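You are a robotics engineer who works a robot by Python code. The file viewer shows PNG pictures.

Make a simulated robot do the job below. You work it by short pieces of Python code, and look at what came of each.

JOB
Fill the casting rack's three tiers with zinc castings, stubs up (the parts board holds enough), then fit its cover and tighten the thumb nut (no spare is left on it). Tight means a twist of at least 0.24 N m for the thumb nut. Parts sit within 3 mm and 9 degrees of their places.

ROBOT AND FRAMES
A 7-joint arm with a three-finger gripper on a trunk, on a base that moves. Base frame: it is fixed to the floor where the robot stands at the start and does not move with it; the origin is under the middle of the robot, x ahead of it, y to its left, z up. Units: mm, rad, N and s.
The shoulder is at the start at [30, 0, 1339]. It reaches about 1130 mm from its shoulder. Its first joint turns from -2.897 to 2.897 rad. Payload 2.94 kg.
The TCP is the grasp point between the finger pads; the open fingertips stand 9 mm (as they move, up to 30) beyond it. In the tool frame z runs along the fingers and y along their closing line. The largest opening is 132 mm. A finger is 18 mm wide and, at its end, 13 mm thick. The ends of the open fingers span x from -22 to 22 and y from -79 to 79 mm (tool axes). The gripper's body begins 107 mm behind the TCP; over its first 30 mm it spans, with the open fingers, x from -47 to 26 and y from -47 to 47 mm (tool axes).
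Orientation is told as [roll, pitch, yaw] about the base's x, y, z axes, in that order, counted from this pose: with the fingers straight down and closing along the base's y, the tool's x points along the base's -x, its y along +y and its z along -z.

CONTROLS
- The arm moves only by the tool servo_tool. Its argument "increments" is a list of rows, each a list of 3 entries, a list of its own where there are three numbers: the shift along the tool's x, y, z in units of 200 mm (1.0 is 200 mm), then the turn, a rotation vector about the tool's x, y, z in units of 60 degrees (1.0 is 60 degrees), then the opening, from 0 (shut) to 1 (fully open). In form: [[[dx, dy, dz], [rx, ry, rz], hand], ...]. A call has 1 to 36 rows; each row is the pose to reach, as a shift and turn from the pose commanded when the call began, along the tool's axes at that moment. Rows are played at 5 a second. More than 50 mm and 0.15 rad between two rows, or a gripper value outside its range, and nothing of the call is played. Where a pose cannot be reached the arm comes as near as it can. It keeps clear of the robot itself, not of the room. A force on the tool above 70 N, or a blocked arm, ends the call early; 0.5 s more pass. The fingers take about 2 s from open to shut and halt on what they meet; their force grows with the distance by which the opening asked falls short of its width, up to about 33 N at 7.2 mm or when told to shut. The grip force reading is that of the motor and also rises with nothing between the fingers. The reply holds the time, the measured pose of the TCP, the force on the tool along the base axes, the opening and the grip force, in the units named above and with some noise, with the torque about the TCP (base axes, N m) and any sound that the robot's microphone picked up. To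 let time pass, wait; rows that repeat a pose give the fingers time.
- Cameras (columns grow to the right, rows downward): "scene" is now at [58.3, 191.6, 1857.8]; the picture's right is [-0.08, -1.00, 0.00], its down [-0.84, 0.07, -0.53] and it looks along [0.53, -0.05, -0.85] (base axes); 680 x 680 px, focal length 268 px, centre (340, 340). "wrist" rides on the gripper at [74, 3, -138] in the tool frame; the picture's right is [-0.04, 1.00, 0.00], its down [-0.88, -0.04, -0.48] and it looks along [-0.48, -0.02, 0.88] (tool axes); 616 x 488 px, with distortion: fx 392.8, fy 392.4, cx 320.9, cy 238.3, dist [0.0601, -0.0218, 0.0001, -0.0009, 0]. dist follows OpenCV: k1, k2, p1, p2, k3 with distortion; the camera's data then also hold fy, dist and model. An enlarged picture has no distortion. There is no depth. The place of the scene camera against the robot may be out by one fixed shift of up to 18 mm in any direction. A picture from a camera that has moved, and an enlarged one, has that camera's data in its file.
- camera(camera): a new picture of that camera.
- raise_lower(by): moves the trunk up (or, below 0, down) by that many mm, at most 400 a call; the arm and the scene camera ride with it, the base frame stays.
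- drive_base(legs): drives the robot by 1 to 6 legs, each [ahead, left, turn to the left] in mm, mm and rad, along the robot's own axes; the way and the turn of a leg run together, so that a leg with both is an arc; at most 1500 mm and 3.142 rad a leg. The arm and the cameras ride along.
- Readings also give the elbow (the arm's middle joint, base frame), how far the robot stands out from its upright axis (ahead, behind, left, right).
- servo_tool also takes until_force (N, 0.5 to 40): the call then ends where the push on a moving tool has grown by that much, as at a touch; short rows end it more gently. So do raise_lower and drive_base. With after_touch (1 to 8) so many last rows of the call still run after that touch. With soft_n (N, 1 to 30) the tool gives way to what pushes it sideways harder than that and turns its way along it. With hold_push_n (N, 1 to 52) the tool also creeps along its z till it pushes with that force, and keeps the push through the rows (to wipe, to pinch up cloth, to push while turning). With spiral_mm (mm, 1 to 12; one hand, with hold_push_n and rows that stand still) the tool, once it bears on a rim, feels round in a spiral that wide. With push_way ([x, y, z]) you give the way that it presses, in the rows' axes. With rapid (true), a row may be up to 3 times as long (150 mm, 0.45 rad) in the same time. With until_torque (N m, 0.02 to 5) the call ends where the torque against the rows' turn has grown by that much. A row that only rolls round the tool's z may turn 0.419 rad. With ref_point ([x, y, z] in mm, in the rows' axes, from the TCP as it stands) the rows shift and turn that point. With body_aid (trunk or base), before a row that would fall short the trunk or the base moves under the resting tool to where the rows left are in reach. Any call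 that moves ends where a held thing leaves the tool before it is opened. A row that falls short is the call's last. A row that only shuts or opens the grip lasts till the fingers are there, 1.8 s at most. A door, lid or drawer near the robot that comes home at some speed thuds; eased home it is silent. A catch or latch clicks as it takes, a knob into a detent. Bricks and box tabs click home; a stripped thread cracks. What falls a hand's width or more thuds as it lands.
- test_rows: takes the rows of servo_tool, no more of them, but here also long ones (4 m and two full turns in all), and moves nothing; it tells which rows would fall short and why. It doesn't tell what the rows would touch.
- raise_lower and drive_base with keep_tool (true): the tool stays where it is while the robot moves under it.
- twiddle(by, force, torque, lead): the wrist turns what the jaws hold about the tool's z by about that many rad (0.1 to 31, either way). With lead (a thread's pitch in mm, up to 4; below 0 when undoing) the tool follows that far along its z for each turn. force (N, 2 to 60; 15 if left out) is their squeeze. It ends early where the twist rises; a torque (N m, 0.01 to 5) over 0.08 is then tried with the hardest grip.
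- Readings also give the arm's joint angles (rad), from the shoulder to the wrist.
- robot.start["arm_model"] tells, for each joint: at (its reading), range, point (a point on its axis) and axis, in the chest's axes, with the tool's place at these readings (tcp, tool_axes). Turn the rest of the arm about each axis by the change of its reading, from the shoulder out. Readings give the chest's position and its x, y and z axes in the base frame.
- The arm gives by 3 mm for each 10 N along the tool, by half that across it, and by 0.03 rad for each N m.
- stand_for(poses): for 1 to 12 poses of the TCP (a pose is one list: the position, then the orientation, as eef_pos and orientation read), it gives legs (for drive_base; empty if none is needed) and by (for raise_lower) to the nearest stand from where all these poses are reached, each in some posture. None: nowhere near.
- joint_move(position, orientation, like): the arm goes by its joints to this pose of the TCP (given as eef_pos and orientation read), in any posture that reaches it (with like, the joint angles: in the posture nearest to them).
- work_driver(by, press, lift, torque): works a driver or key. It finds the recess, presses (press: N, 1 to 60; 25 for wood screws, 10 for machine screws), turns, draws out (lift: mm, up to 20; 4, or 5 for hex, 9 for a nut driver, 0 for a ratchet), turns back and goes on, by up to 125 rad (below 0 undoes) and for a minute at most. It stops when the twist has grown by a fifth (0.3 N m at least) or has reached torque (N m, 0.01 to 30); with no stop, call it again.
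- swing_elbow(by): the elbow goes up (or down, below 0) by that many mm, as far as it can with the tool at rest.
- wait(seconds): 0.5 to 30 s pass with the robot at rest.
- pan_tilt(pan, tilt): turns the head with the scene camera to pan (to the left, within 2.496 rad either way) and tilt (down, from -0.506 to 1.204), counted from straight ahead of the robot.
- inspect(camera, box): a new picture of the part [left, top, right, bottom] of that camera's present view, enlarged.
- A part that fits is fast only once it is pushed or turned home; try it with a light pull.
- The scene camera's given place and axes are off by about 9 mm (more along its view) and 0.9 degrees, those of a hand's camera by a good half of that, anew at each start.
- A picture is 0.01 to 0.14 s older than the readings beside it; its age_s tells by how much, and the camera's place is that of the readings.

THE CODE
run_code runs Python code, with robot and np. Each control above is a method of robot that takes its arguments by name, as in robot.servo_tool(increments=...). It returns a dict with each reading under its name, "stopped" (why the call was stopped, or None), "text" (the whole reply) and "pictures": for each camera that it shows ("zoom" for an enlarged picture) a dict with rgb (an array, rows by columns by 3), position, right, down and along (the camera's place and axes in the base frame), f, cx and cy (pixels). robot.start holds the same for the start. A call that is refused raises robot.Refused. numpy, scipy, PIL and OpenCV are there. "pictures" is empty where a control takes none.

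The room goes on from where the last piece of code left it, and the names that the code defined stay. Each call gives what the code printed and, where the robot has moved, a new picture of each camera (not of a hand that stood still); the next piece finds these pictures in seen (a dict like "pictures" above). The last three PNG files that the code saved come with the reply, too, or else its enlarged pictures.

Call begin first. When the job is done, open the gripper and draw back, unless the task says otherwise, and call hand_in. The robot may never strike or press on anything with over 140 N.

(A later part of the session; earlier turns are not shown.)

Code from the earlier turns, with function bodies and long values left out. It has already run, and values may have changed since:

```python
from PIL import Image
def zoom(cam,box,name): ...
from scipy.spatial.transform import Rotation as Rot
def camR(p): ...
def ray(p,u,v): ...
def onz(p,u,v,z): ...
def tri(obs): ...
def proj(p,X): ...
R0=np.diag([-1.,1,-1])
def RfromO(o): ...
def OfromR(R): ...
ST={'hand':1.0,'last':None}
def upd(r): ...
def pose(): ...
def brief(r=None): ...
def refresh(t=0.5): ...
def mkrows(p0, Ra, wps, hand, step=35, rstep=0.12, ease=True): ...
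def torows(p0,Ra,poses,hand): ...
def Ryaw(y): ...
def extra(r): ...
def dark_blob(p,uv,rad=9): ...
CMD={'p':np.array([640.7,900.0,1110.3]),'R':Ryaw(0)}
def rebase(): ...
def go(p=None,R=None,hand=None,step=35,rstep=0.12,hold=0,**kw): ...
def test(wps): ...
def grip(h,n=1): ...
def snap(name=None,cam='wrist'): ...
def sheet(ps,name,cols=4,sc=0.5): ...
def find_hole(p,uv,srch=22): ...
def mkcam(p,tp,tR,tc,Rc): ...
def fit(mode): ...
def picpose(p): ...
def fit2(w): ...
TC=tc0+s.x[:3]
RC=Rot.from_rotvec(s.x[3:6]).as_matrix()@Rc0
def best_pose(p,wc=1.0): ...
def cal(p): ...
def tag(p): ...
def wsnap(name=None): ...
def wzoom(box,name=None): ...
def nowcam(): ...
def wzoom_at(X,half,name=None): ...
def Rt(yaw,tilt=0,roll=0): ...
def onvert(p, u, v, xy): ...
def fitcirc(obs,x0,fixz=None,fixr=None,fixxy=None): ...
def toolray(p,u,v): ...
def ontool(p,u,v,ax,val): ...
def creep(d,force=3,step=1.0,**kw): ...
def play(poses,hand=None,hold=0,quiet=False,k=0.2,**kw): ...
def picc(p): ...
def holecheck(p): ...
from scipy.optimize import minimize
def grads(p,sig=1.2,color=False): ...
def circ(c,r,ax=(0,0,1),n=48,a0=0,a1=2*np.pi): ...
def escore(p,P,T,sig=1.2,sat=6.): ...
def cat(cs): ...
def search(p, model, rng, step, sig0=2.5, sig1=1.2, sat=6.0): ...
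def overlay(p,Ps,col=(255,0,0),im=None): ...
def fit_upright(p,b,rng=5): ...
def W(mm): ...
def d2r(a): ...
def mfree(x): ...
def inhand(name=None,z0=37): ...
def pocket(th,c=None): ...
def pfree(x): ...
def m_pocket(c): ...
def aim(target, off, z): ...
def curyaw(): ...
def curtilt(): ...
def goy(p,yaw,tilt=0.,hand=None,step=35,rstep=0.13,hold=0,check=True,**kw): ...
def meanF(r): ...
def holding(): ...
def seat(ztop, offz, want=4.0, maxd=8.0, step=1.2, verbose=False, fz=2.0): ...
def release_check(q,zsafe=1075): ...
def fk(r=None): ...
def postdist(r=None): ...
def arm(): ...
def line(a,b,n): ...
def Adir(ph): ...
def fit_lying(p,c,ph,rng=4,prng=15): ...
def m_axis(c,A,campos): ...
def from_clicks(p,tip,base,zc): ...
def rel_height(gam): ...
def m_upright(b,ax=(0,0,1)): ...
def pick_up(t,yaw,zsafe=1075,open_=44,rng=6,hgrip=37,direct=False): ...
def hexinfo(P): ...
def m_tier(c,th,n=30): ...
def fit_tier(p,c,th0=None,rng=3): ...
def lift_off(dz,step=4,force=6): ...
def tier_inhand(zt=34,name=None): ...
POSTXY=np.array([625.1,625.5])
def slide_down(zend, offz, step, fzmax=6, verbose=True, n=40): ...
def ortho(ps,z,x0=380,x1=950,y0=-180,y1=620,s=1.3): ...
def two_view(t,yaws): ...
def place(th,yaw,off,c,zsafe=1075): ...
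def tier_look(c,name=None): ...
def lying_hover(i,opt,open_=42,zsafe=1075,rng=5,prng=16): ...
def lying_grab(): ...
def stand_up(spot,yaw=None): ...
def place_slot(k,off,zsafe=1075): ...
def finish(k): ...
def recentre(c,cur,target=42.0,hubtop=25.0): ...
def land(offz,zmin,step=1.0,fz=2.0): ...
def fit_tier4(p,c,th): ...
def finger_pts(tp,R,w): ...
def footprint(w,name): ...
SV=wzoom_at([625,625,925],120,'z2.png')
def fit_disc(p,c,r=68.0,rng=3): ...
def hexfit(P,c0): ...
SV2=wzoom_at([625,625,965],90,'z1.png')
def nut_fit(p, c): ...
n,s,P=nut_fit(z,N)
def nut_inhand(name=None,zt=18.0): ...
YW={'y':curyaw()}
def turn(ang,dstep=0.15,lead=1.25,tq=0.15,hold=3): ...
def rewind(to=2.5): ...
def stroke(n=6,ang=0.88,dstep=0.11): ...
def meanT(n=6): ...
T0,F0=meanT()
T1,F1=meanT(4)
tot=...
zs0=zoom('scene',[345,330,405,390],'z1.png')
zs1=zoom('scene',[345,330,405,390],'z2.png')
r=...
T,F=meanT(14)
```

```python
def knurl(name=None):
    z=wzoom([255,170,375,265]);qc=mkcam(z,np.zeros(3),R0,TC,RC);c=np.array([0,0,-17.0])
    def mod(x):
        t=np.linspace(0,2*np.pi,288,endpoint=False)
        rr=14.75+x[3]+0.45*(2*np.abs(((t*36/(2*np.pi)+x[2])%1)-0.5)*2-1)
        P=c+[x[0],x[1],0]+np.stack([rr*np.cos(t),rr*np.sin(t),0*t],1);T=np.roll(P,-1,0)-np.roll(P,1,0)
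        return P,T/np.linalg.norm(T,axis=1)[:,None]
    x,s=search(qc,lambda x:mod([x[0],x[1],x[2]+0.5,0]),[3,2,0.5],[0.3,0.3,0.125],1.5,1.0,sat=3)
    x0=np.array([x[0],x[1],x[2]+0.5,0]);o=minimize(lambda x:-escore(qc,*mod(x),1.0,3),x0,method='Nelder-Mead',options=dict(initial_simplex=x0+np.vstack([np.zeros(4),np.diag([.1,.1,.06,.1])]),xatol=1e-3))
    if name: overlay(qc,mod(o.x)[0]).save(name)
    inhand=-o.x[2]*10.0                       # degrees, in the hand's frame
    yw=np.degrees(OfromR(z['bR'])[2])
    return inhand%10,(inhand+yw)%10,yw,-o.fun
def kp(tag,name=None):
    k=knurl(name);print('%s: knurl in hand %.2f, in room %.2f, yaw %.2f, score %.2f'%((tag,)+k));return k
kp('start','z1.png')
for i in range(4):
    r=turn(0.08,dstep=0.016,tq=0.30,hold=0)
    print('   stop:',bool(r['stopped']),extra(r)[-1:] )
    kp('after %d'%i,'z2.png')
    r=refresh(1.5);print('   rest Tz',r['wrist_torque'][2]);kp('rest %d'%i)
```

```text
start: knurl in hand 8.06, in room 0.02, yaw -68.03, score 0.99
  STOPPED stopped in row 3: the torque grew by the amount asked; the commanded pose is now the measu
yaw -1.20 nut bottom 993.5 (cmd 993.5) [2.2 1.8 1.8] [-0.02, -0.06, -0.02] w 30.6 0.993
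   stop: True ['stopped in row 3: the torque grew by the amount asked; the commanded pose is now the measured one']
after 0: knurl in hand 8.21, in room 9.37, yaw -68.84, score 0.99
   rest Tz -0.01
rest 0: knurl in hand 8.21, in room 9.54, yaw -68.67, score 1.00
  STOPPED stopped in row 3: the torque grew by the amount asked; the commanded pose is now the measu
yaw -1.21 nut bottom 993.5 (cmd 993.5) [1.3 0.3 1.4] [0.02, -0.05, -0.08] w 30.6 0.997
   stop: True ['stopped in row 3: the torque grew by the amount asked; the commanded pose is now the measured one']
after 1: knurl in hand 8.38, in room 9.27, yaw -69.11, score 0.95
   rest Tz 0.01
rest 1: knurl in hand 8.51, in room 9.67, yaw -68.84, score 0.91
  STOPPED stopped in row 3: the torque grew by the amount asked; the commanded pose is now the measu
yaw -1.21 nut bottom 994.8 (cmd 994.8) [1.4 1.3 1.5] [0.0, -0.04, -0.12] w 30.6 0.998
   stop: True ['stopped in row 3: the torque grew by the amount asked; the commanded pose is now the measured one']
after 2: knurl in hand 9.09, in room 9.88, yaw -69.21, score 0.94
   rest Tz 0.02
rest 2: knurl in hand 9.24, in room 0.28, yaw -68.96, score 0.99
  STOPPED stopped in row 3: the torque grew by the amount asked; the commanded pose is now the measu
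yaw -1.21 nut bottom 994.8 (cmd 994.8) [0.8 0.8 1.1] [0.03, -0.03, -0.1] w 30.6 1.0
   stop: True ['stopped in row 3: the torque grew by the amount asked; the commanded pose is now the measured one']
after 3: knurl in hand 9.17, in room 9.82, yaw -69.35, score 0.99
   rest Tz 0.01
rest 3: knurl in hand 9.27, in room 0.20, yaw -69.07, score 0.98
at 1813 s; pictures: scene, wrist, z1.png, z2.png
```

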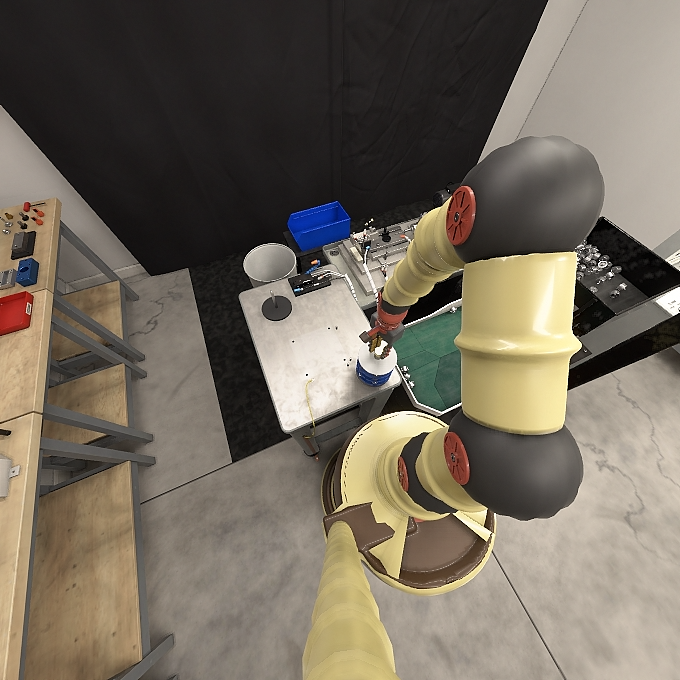

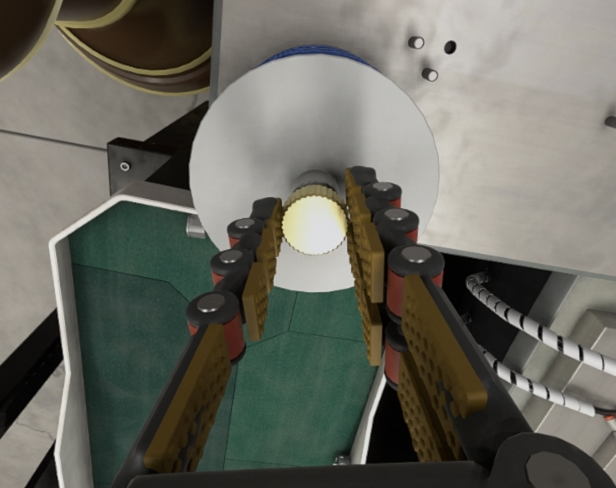

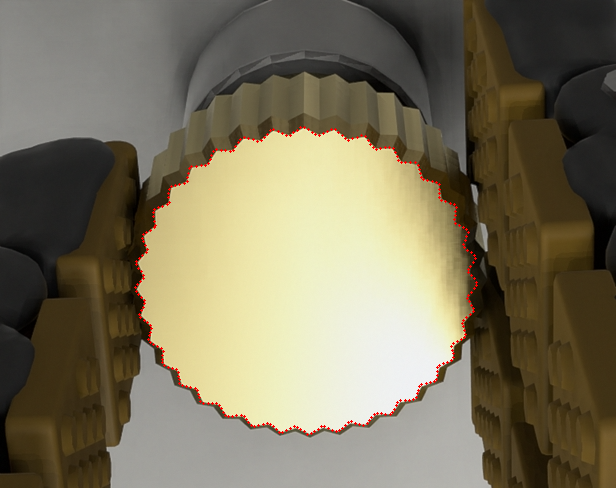

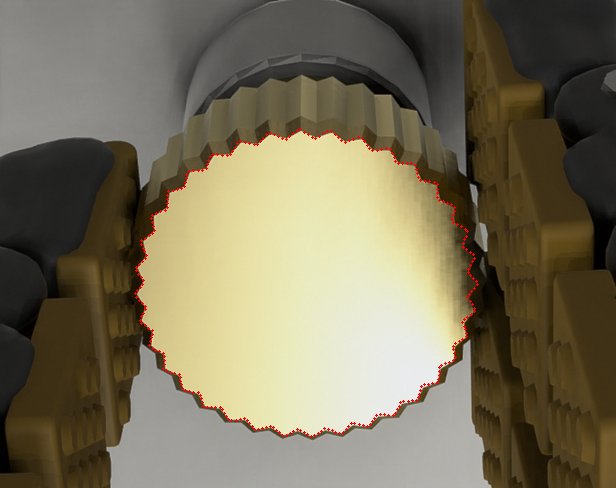

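```python
k0=kp('start')
for i in range(16):
    da=0.003;R=Rot.from_rotvec([0,0,-da]).as_matrix()@CMD['R']
    r=play([(CMD['p'],R)],hold=2,k=0);t0=r['wrist_torque'][2]
    T,F=meanT(3);k=knurl()
    print('%.3f Tz now %.2f mean %.3f | knurl hand %.2f room %.2f yaw %.2f'%((i+1)*da,t0,T[2],k[0],k[1],k[2]),F)
    if T[2]>0.32: break
```

```text
start: knurl in hand 9.17, in room 0.10, yaw -69.07, score 0.99
0.003 Tz now 0.19 mean 0.123 | knurl hand 9.30 room 9.89 yaw -69.41 [0.27 0.9  1.07]
0.006 Tz now 0.09 mean 0.093 | knurl hand 9.16 room 9.72 yaw -69.44 [0.47 1.37 1.6 ]
0.009 Tz now 0.12 mean 0.110 | knurl hand 9.16 room 9.71 yaw -69.45 [0.6  1.37 1.07]
0.012 Tz now 0.15 mean 0.160 | knurl hand 9.19 room 9.50 yaw -69.68 [0.9  0.77 0.9 ]
0.015 Tz now 0.09 mean 0.107 | knurl hand 9.17 room 9.48 yaw -69.70 [0.87 0.6  0.9 ]
0.018 Tz now 0.12 mean 0.113 | knurl hand 9.12 room 9.05 yaw -70.07 [0.77 0.8  1.23]
0.021 Tz now 0.18 mean 0.143 | knurl hand 9.27 room 8.93 yaw -70.34 [0.83 0.93 0.83]
0.024 Tz now 0.13 mean 0.157 | knurl hand 9.27 room 8.91 yaw -70.36 [0.3  0.6  1.27]
0.027 Tz now 0.20 mean 0.130 | knurl hand 9.27 room 8.67 yaw -70.60 [1.23 0.   0.53]
0.030 Tz now 0.13 mean 0.123 | knurl hand 9.12 room 8.51 yaw -70.62 [ 0.67  0.63 -0.17]
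0.033 Tz now 0.11 mean 0.123 | knurl hand 9.24 room 8.38 yaw -70.86 [1.13 0.93 0.03]
0.036 Tz now 0.17 mean 0.127 | knurl hand 9.22 room 8.34 yaw -70.88 [0.5  1.13 0.67]
0.039 Tz now 0.18 mean 0.133 | knurl hand 9.28 room 8.10 yaw -71.18 [0.33 0.27 1.23]
0.042 Tz now 0.14 mean 0.137 | knurl hand 9.27 room 7.79 yaw -71.49 [0.6  1.03 1.17]
0.045 Tz now 0.09 mean 0.110 | knurl hand 9.29 room 7.78 yaw -71.50 [0.8  0.9  1.13]
0.048 Tz now 0.14 mean 0.123 | knurl hand 9.32 room 7.56 yaw -71.76 [0.63 0.73 0.83]
at 1848 s; pictures: scene, wrist, 1833_zoom.png, 1838_zoom.png, 1843_zoom.png
```

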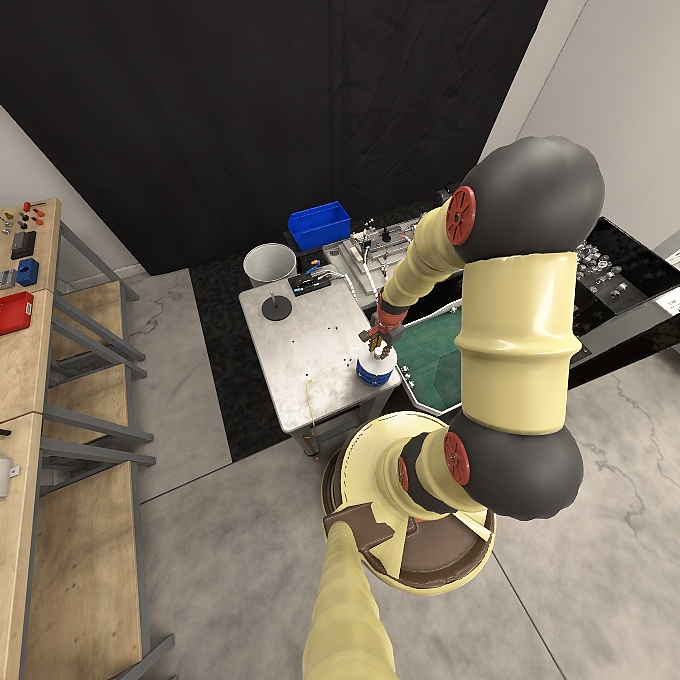

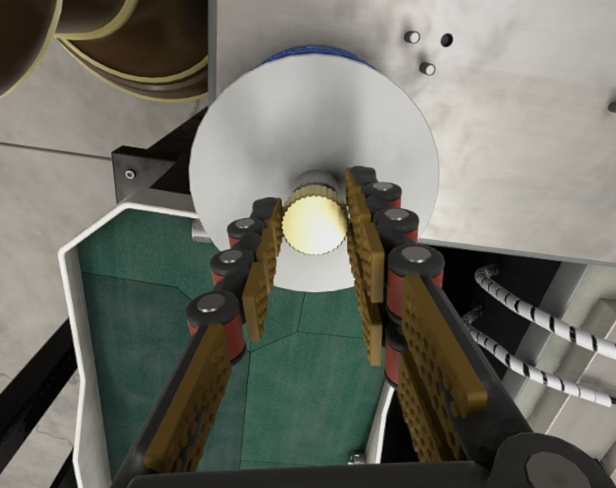

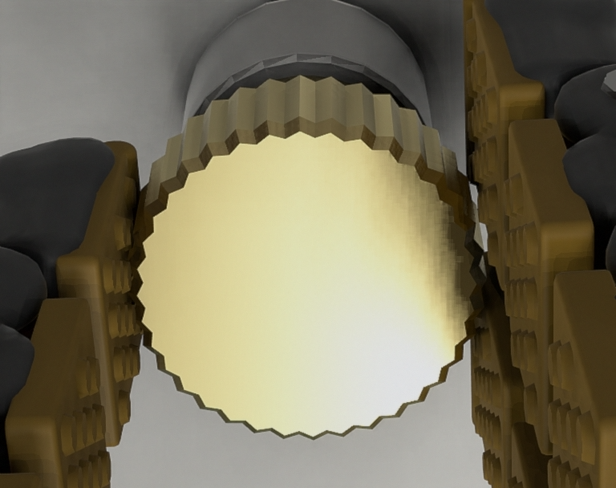

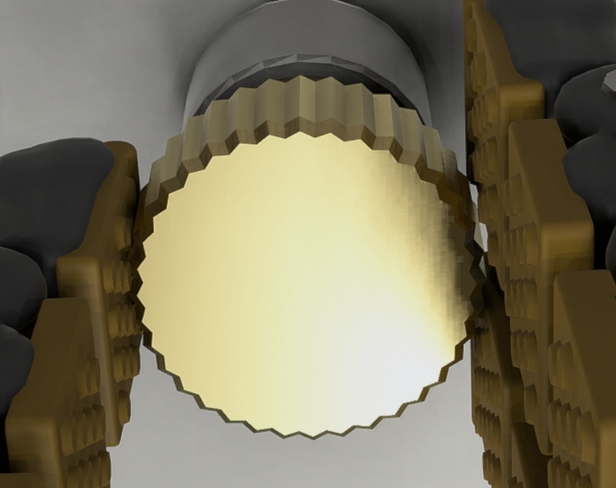

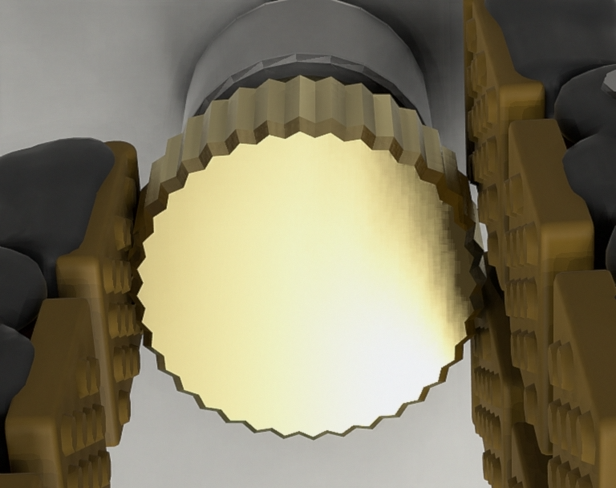

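```python
zs2=zoom('scene',[345,330,405,390])
Image.fromarray(np.concatenate([zs0['rgb'][330:680,90:620],zs1['rgb'][330:680,90:620],zs2['rgb'][330:680,90:620]],0)).save('z1.png')
```

```text
Traceback (most recent call last):
  File "code102", line 2, in <module>
    zs2=zoom('scene',[345,330,405,390])
TypeError: zoom() missing 1 required positional argument: 'name'
at 1848 s; pictures: none, as the robot has not moved
```

```python
zs2=zoom('scene',[345,330,405,390],'z1.png')
Image.fromarray(np.concatenate([zs0['rgb'][330:680,90:620],zs1['rgb'][330:680,90:620],zs2['rgb'][330:680,90:620]],0)).save('z1.png')
```

```text
at 1848 s; pictures: z1.png
```

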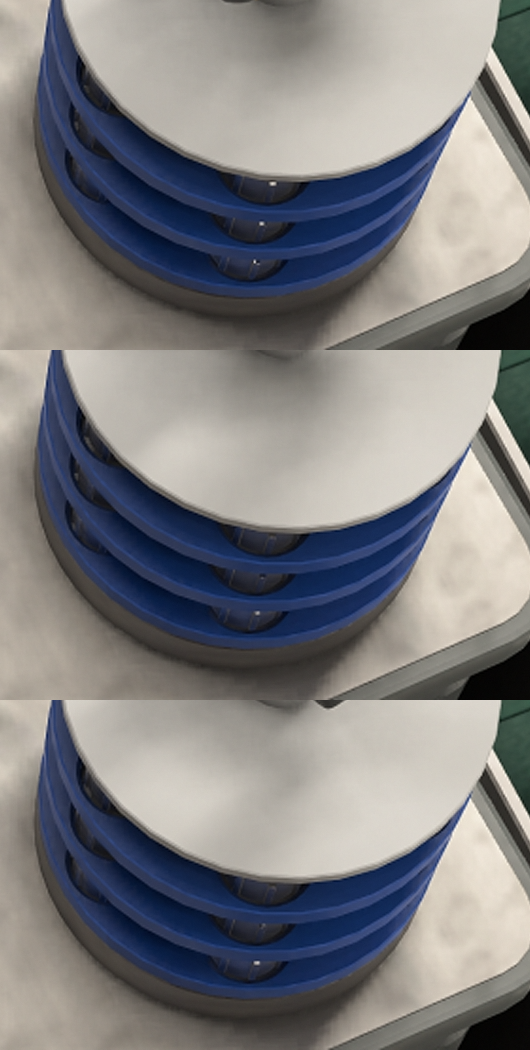

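```python
o_,s=nut_inhand(zt=16.0);print(o_,s);NOFF=np.array([o_[0],o_[1],0])*0.8
YW['y']=curyaw()
for i in range(11):
    r=turn(0.15,dstep=0.0125,tq=0.45,hold=2)
    T,F=meanT(6);k=knurl();print('   standing Tz %.3f'%T[2],F,'knurl in hand %.2f'%k[0],[e for e in extra(r) if 'heard' in e])
    if T[2]>0.29 or r['stopped']: break
    mv=np.zeros(3)
    if np.linalg.norm(F[:2])>2: mv[:2]=F[:2]/8
    if mv.any(): play([(CMD['p']+mv,CMD['R'])],k=0)
z=wzoom([255,150,375,245],'z1.png')
```

```text
[-0.87 -0.37 16.  ] 0.7880135657035401
yaw -1.41 nut bottom 994.8 (cmd 994.8) [0.55 0.77 1.87] [-0.02, -0.03, 0.21] w 30.6 1.19
   standing Tz 0.172 [0.53 0.93 1.17] knurl in hand 9.56 []
yaw -1.56 nut bottom 994.8 (cmd 994.7) [0.68 0.43 1.21] [0.01, -0.01, 0.26] w 30.6 1.34
   standing Tz 0.193 [0.63 1.02 1.12] knurl in hand 0.27 []
yaw -1.71 nut bottom 994.8 (cmd 994.7) [1.24 3.11 1.15] [0.07, -0.03, 0.38] w 30.6 1.484
   standing Tz 0.230 [1.78 2.85 1.07] knurl in hand 0.80 []
yaw -1.86 nut bottom 994.8 (cmd 994.7) [0.67 0.34 1.11] [0.01, -0.04, 0.3] w 30.6 1.637
   standing Tz 0.208 [0.57 0.55 1.17] knurl in hand 1.39 []
yaw -2.01 nut bottom 993.6 (cmd 994.7) [0.61 0.71 0.97] [0.02, -0.02, 0.27] w 30.6 1.791
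   standing Tz 0.202 [0.55 0.8  0.97] knurl in hand 1.57 []
yaw -2.16 nut bottom 993.6 (cmd 994.6) [0.19 0.39 1.38] [-0.03, -0.03, 0.26] w 30.6 1.944
   standing Tz 0.197 [0.05 0.62 1.07] knurl in hand 1.87 []
yaw -2.31 nut bottom 993.6 (cmd 994.6) [0.82 0.62 1.1 ] [0.01, -0.01, 0.33] w 31.2 2.091
   standing Tz 0.257 [0.77 0.67 1.38] knurl in hand 3.03 []
yaw -2.46 nut bottom 993.6 (cmd 994.6) [0.6 0.6 1.5] [0.03, -0.05, 0.37] w 31.2 2.236
   standing Tz 0.258 [0.65 0.38 1.18] knurl in hand 3.27 []
yaw -2.61 nut bottom 993.0 (cmd 994.5) [-2.95  0.83  1.48] [-0.02, 0.13, 0.35] w 30.9 2.396
   standing Tz 0.237 [-3.38 -0.95  1.53] knurl in hand 8.40 []
yaw -2.76 nut bottom 993.0 (cmd 994.5) [-2.12  1.64 -0.26] [0.0, 0.04, 0.27] w 30.9 2.543
   standing Tz 0.243 [-2.65  2.13  0.22] knurl in hand 5.70 []
yaw -2.91 nut bottom 993.4 (cmd 994.5) [ 0.88  0.37 -0.06] [0.01, 0.02, 0.3] w 30.9 2.688
   standing Tz 0.247 [ 1.02  0.5  -0.1 ] knurl in hand 3.11 []
at 1929 s; pictures: scene, wrist, z1.png
```

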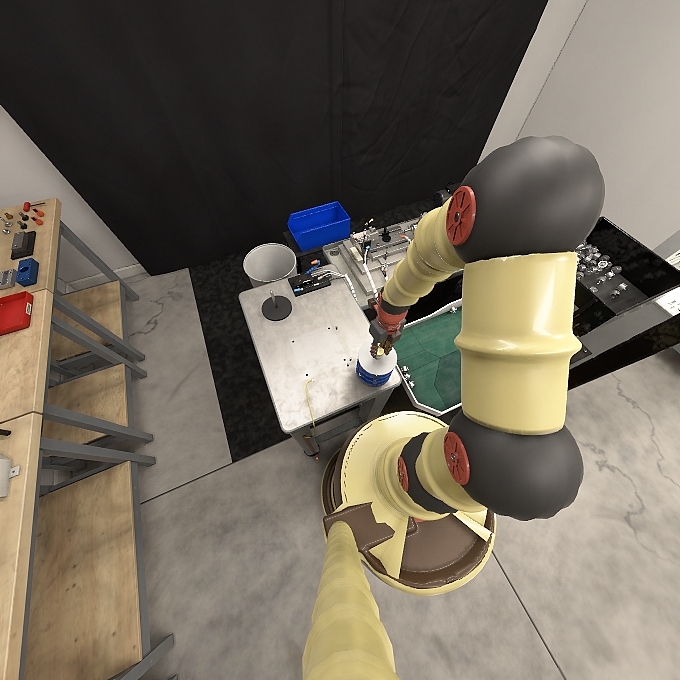

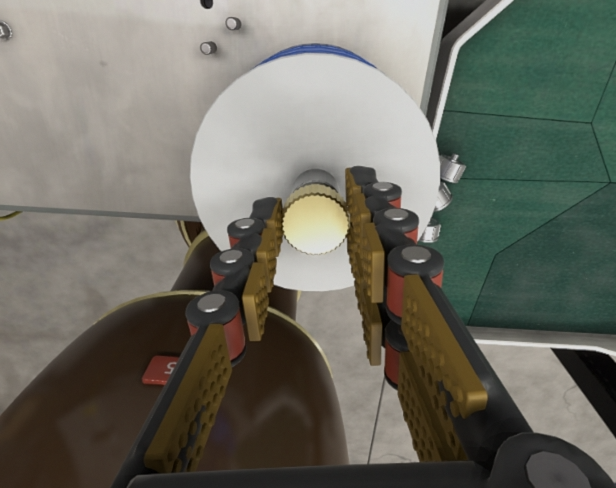

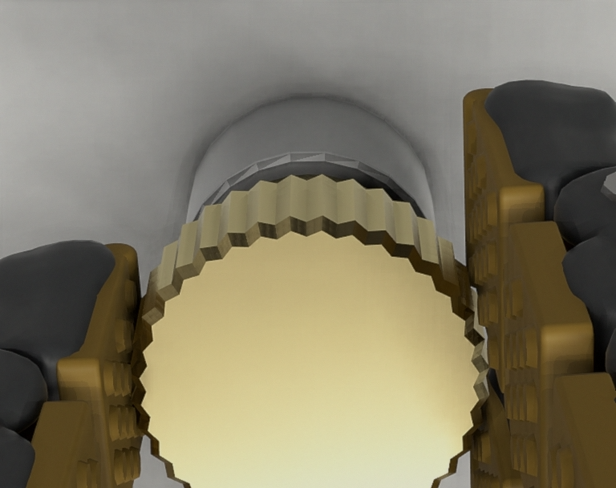

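```python
grip(W(42),2)
y0=YW['y'];to=0.3;n=int(np.ceil(abs(to-y0)/0.3));R00=CMD['R'];ctr=np.r_[625.2,626.0,1037.5]
play([(ctr,Rot.from_rotvec([0,0,(to-y0)*i/n]).as_matrix()@R00) for i in range(1,n+1)],hold=2,k=0)
go(ctr,Rt(to),hold=2,k=0);YW['y']=to
for i in range(2):
    o_,s=nut_inhand(zt=15.5);print('open',o_,s,brief())
    if np.linalg.norm(o_[:2])<0.4: break
    go(CMD['p']+CMD['R']@np.array([o_[0],o_[1],0])*0.8,hold=2,k=0)
T0,F0=meanT(8);print('zero',T0,F0)
r=grip(0.0,4);print(brief(),meanF(r))
NOFF=np.zeros(3);k=kp('start')
for i in range(12):
    r=turn(0.05,dstep=0.003,tq=0.5,hold=2)
    T,F=meanT(8);k=knurl();print('   standing Tz %.3f'%T[2],F,'knurl in hand %.2f room %.2f'%k[:2],[e for e in extra(r) if 'heard' in e])
    if T[2]>0.30 or r['stopped']: break
z=wzoom([255,150,375,245],'z1.png')
```

```text
open [-0.59 -0.31 15.5 ] 0.7339589277318532 t1933.9 p[624.6, 624.9, 1037.4] o[0.004, 0.005, 0.302] F[0.6, 1.0, -0.2] T[-0.01, 0.02, 0.04] w41.8 gf0.0 stop=None
open [-0.04  0.66 15.5 ] 0.7680059189526224 t1934.6 p[625.8, 624.9, 1037.1] o[0.006, 0.005, 0.302] F[-0.2, 0.2, 0.2] T[0.0, -0.05, -0.03] w41.8 gf0.0 stop=None
zero [ 0.   -0.01 -0.  ] [-0.39 -0.05  0.09]
t1940.9 p[624.8, 625.4, 1037.3] o[0.002, 0.003, 0.302] F[1.8, 0.7, -0.6] T[0.0, -0.02, 0.05] w30.8 gf32.9 stop=None [ 0.81  0.81 -0.21]
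start: knurl in hand 9.61, in room 6.94, yaw 17.33, score 0.89
yaw 0.25 nut bottom 993.0 (cmd 993.4) [-1.2  -2.05  0.3 ] [0.01, 0.03, 0.25] w 30.8 -0.475
   standing Tz 0.220 [-1.04 -1.85  0.  ] knurl in hand 1.69 room 6.50 []
yaw 0.20 nut bottom 992.9 (cmd 993.4) [-1.39 -2.45  0.29] [0.0, -0.02, 0.28] w 30.8 -0.422
   standing Tz 0.220 [-1.01 -1.95 -0.26] knurl in hand 2.11 room 4.24 []
yaw 0.15 nut bottom 992.0 (cmd 993.4) [-0.94 -2.45 -0.06] [0.01, -0.03, 0.29] w 30.8 -0.375
   standing Tz 0.227 [-1.14 -1.98 -0.07] knurl in hand 3.34 room 2.61 []
yaw 0.10 nut bottom 991.8 (cmd 993.4) [-2.79 -0.66 -0.11] [0.01, 0.04, 0.31] w 30.8 -0.325
   standing Tz 0.225 [-3.23 -0.86 -0.11] knurl in hand 5.43 room 1.72 []
yaw 0.05 nut bottom 991.7 (cmd 993.4) [-2.62 -1.42  0.38] [0.01, 0.01, 0.29] w 30.8 -0.267
   standing Tz 0.225 [-3.64 -1.6   0.24] knurl in hand 6.79 room 0.29 []
yaw 0.00 nut bottom 991.7 (cmd 993.3) [-4.94 -0.83  0.23] [0.0, 0.07, 0.33] w 30.8 -0.208
   standing Tz 0.251 [-4.9  -1.2   0.09] knurl in hand 8.16 room 8.72 []
yaw -0.05 nut bottom 991.7 (cmd 993.3) [-2.43 -2.14  0.25] [-0.01, 0.03, 0.29] w 30.8 -0.168
   standing Tz 0.250 [-1.34 -1.41  0.15] knurl in hand 9.28 room 7.23 []
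yaw -0.10 nut bottom 991.7 (cmd 993.3) [-3.14 -0.85  0.12] [0.07, 0.06, 0.48] w 30.8 -0.12
   standing Tz 0.413 [-3.49 -1.34  0.12] knurl in hand 0.47 room 5.79 []
at 2009 s; pictures: scene, wrist, z1.png
```

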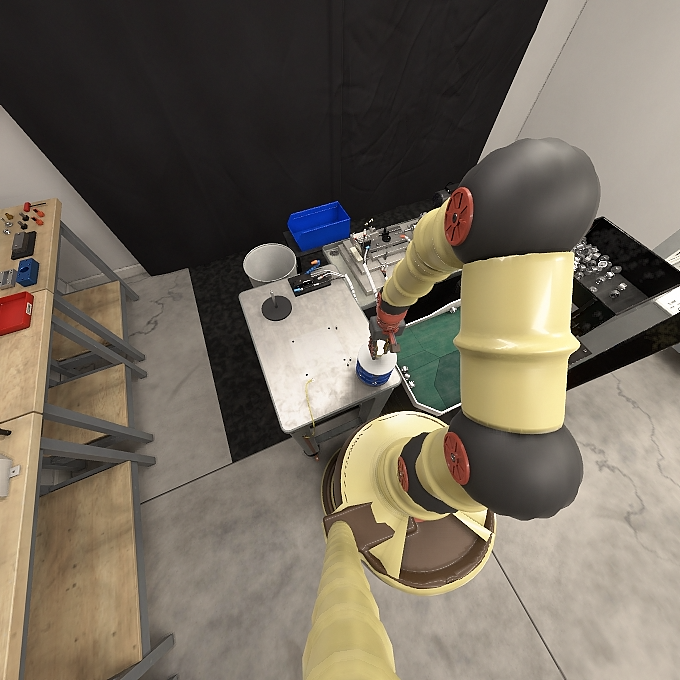

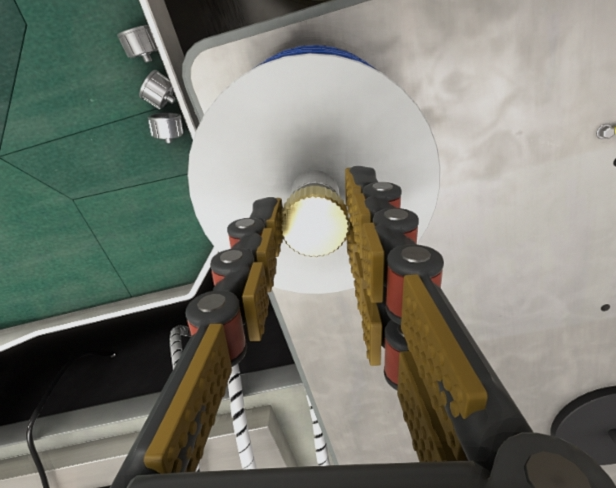

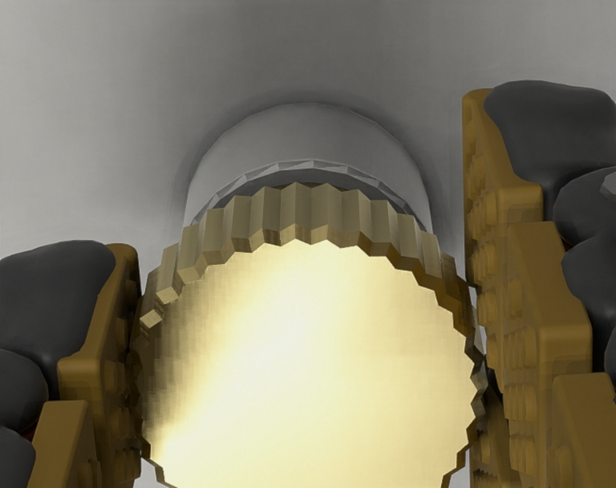

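```python
for i in range(3):
    T,F=meanT(10);k=knurl();print('standing Tz %.3f'%T[2],F,'knurl in hand %.2f room %.2f yaw %.2f'%k[:3],[e for e in extra(ST['last']) if 'heard' in e])
HOLD_T=T[2]
assert HOLD_T>0.28
R=Rot.from_rotvec([0,0,0.006]).as_matrix()@CMD['R'];r=play([(CMD['p'],R)],hold=2,k=0);print('eased',r['wrist_torque'])
r=grip(W(50),3);print(brief());kp('open')
r=go([*CMD['p'][:2],1100],step=15,until_force=8);assert not r['stopped']
goy([670,800,1100],-1.5,0.0,hand=W(120))
goy([670,830,1070],-1.6,0.4)
goy([655,800,945],-1.65,0.9,hold=1);print(brief());arm()
SV3=wzoom_at([625,625,945],135)
P=[]
for zt in (878.5,912.5,946.5):
    for k in range(6): P.append(circ(pocket(42+60*k,np.array([625.1,625.4,zt-5+24.5])),2.7,n=10)[0])
overlay(SV3,np.concatenate(P)).resize((1232,976),Image.BICUBIC).save('z1.png')
SV3b=wzoom_at([625,625,1000],40,'z2.png')
```

```text
standing Tz 0.336 [-3.5  -1.08  0.09] knurl in hand 0.51 room 5.70 yaw -4.82 []
standing Tz 0.304 [-3.29 -0.95 -0.04] knurl in hand 0.53 room 5.68 yaw -4.85 []
standing Tz 0.274 [-3.4  -0.89 -0.03] knurl in hand 0.47 room 5.54 yaw -4.93 []
Traceback (most recent call last):
  File "code106", line 5, in <module>
    assert HOLD_T>0.28
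           ^^^^^^^^^^^
AssertionError
at 2024 s; pictures: scene, wrist, 2049_zoom.png, 2060_zoom.png, 2071_zoom.png
```

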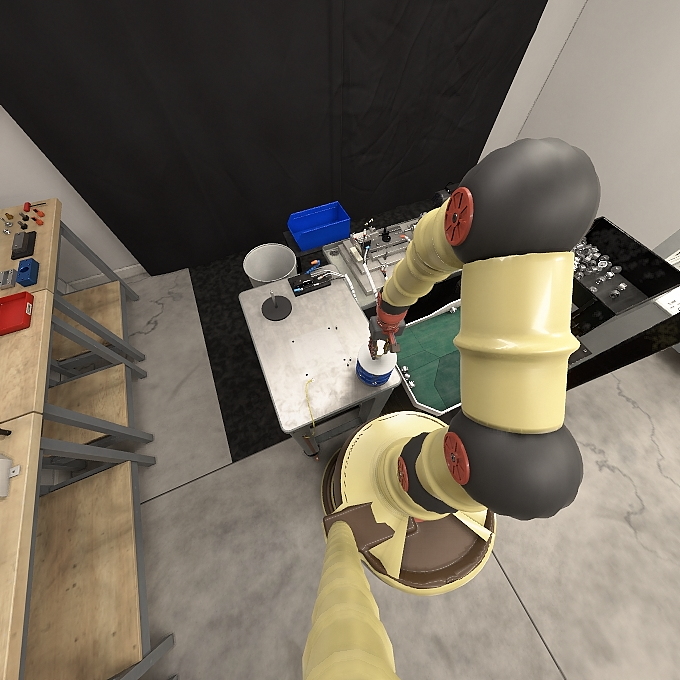

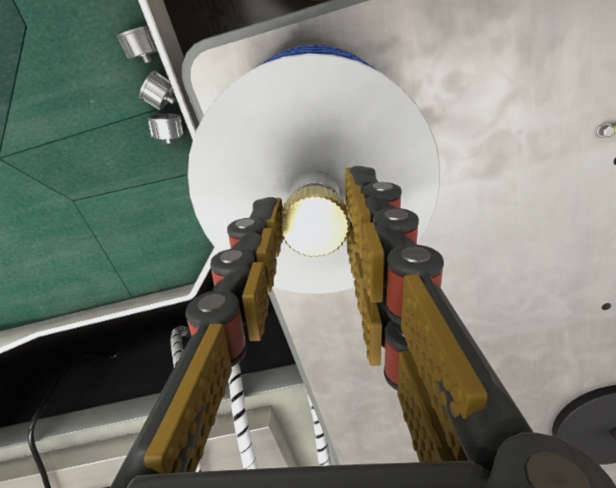

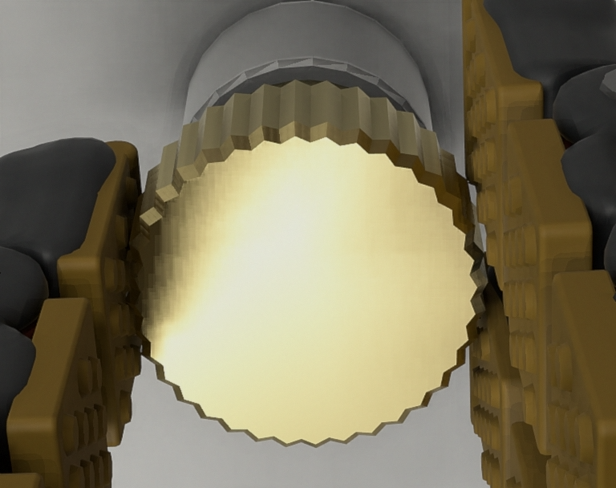

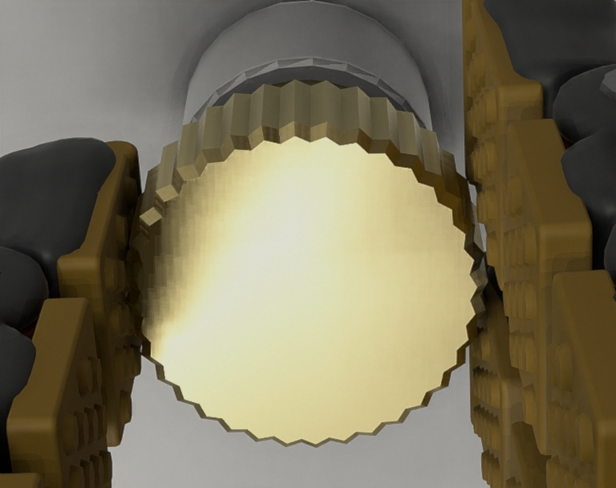

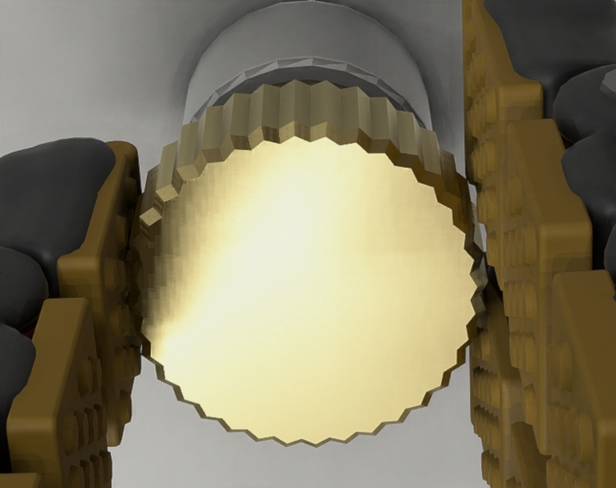

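```python
kp('start')
for j in range(3):
    r=turn(0.009,dstep=0.0015,tq=0.3,hold=2)
    T,F=meanT(6);k=knurl();print('   standing Tz %.3f'%T[2],F,'knurl in hand %.2f room %.2f yaw %.2f'%k[:3],[e for e in extra(r) if 'heard' in e])
    if T[2]>0.42 or r['stopped']: break
```

```text
start: knurl in hand 0.46, in room 5.53, yaw -4.93, score 0.93
yaw -0.11 nut bottom 991.7 (cmd 993.3) [-2.9   0.79  0.17] [0.0, 0.05, 0.49] w 30.8 -0.117
   standing Tz 0.430 [-2.92  0.77  0.12] knurl in hand 0.59 room 5.36 yaw -5.23 []
at 2029 s; pictures: scene, wrist, 2073_zoom.png, 2081_zoom.png
```

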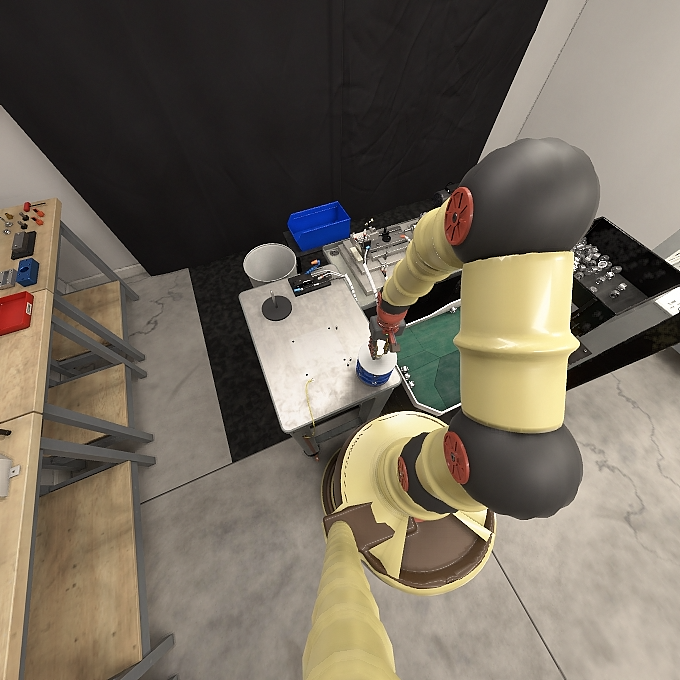

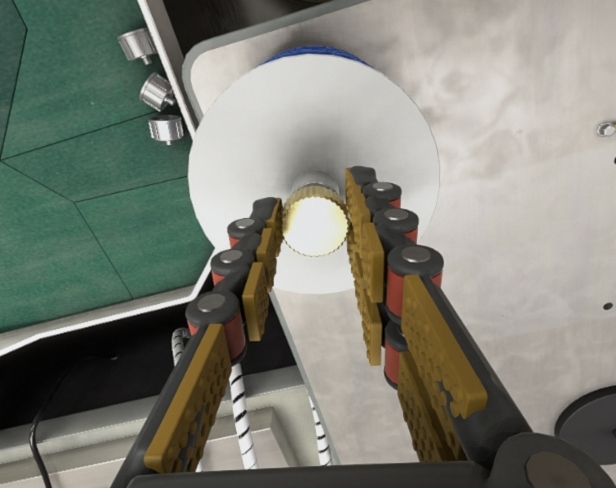

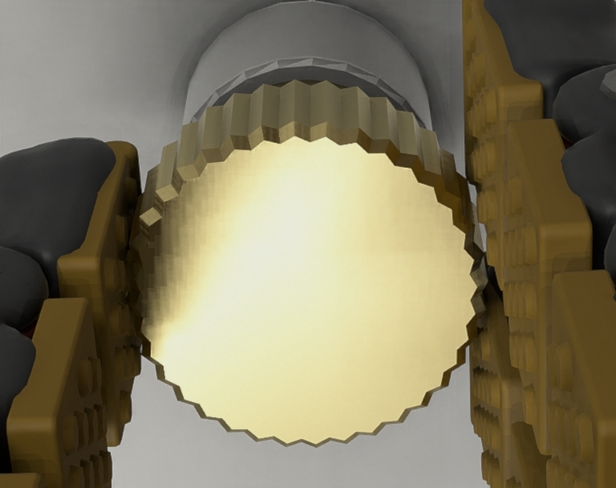

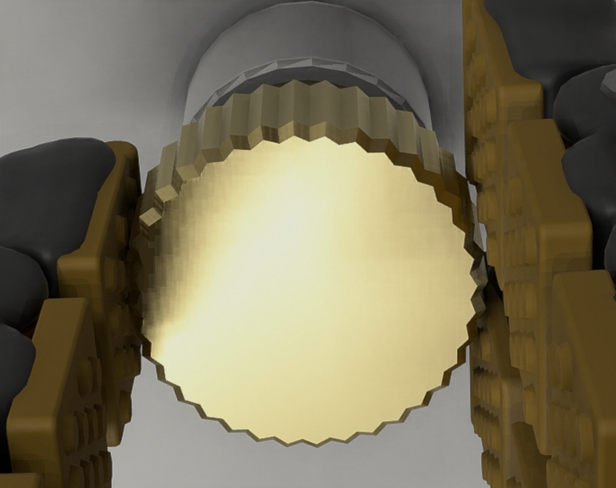

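```python
R=Rot.from_rotvec([0,0,0.010]).as_matrix()@CMD['R'];r=play([(CMD['p'],R)],hold=2,k=0);print('eased',r['wrist_torque'])
r=grip(W(50),3);print(brief());kp('open')
r=go([*CMD['p'][:2],1100],step=15,until_force=8);assert not r['stopped']
goy([670,800,1100],-1.5,0.0,hand=W(120))
goy([670,830,1070],-1.6,0.4)
goy([655,800,945],-1.65,0.9,hold=1);print(brief());arm()
SV3=wzoom_at([625,625,945],135)
P=[]
for zt in (878.5,912.5,946.5):
    for k in range(6): P.append(circ(pocket(42+60*k,np.array([625.1,625.4,zt-5+24.5])),2.7,n=10)[0])
overlay(SV3,np.concatenate(P)).resize((1232,976),Image.BICUBIC).save('z1.png')
SV3b=wzoom_at([625,625,1000],40,'z2.png')
```

```text
eased [0.11, 0.15, 0.3]
t2031.4 p[625.6, 625.4, 1036.7] o[-0.002, 0.003, -0.096] F[0.0, -0.4, 0.0] T[-0.02, 0.02, -0.02] w49.9 gf0.0 stop=None
open: knurl in hand 0.80, in room 5.29, yaw -5.51, score 1.00
t2040.6 p[653.3, 799.4, 944.5] o[0.003, -0.9, -1.656] F[-0.3, -0.3, 0.2] T[0.01, -0.01, 0.02] w119.8 gf0.1 stop=None
 q [-0.634, 0.607, 0.754, 1.489, -0.728, 1.103, 2.904] elbow [536.5, 911.3, 1496.6] chest z 1307.6 post dist 538
at 2041 s; pictures: scene, wrist, z1.png, z2.png
```

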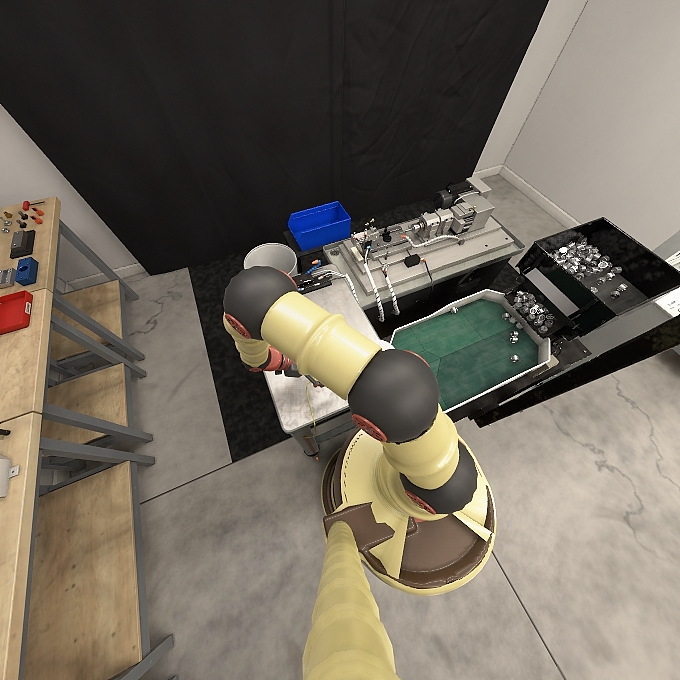

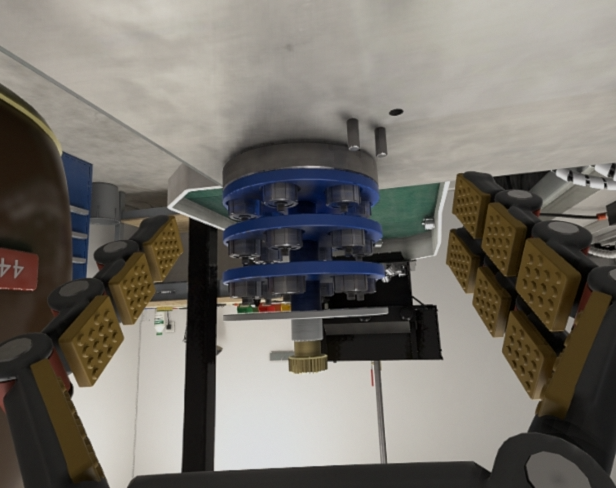

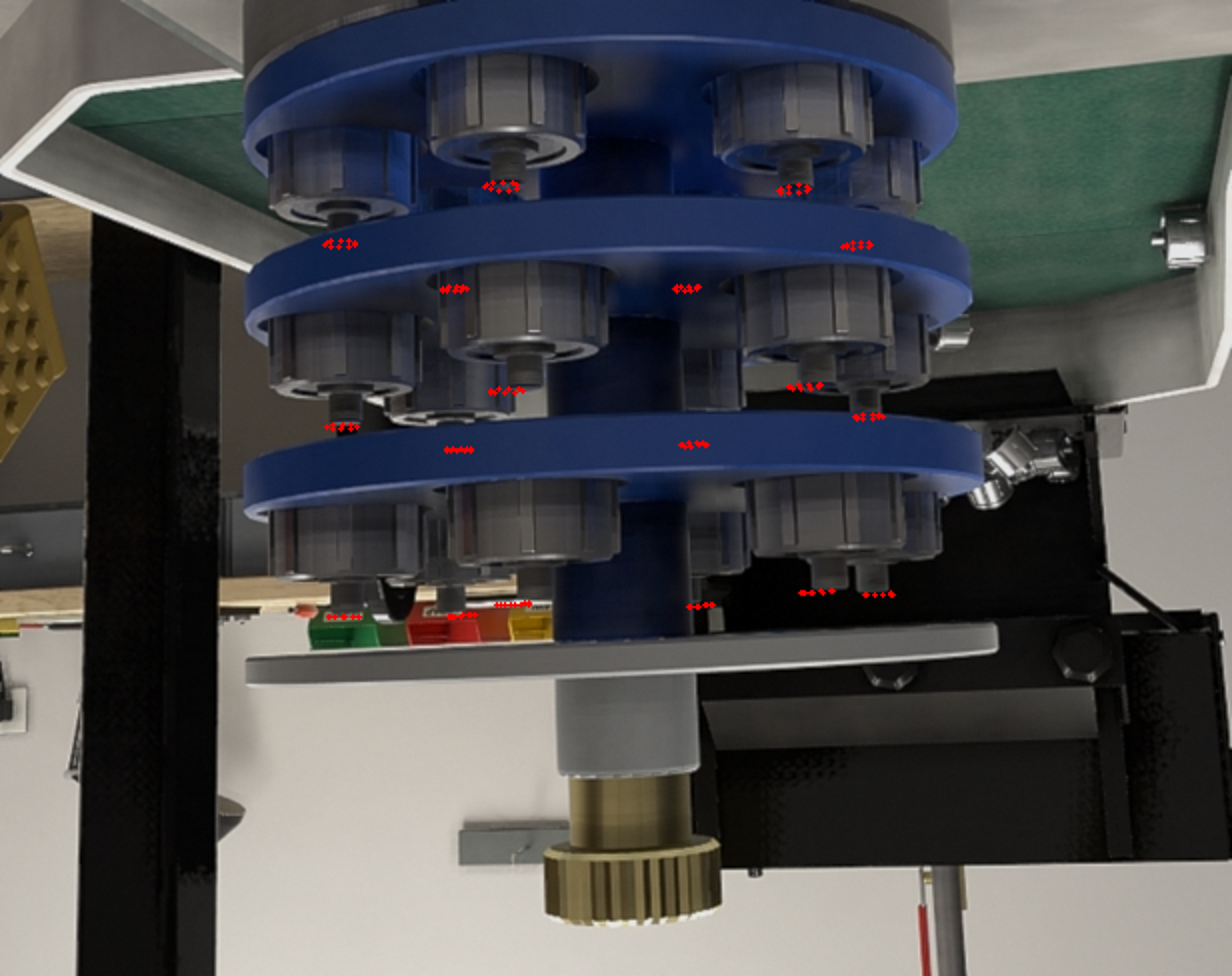

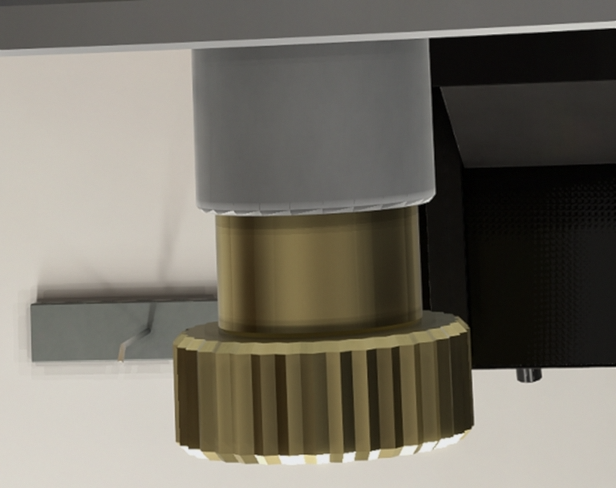

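```python
def m_side(p,zt,th,dx=0,dz=0,ks=range(6)):
    cs=[];o=p['position'];v=np.r_[POSTXY,0]-np.r_[o[:2],0];v/=np.linalg.norm(v);s=np.cross(v,[0,0,1])
    for k in ks:
        q=pocket(th+60*k,np.array([625.1,625.4,zt-5+dz]))+s*dx
        if (q-np.r_[POSTXY,q[2]])@v>15: continue
        w=q-o;w[2]=0;w/=np.linalg.norm(w);t=np.cross(w,[0,0,1])
        for sg in (1,-1):
            cs.append(line(q+sg*2.75*t+[0,0,20.5],q+sg*2.75*t+[0,0,23.8],8))
            cs.append(line(q+sg*13.2*t+[0,0,9],q+sg*13.2*t+[0,0,16],4))
    return cat(cs)
def tier_angles(p,zts=(878.5,912.3,946.0)):
    out=[];P=[]
    for zt in zts:
        x,s=search(p,lambda x:m_side(p,zt,42+x[0],x[1]),[6,1.2],[0.25,0.2],1.2,0.9,sat=2.5)
        out.append((round(x[0],2),round(x[1],2),round(s,2)));P.append(m_side(p,zt,42+x[0],x[1])[0])
    return out,np.concatenate(P)
print('before cover',tier_angles(SV)[0])
print('before nut',tier_angles(SV2,(912.3,946.0))[0])
SV4=wzoom_at([625,625,925],95)
a,P=tier_angles(SV4);print('now',a)
overlay(SV4,P).resize((1232,976),Image.BICUBIC).save('z1.png')
```

```text
before cover [(np.float64(-0.01), np.float64(-0.13), np.float64(0.69)), (np.float64(-0.04), np.float64(-0.53), np.float64(0.63)), (np.float64(1.11), np.float64(-0.08), np.float64(0.8))]
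before nut [(np.float64(-0.0), np.float64(-0.55), np.float64(0.84)), (np.float64(0.6), np.float64(-0.15), np.float64(0.75))]
now [(np.float64(-1.27), np.float64(0.02), np.float64(0.44)), (np.float64(-2.92), np.float64(-0.39), np.float64(0.76)), (np.float64(-4.07), np.float64(0.14), np.float64(0.73))]
at 2041 s; pictures: z1.png
```

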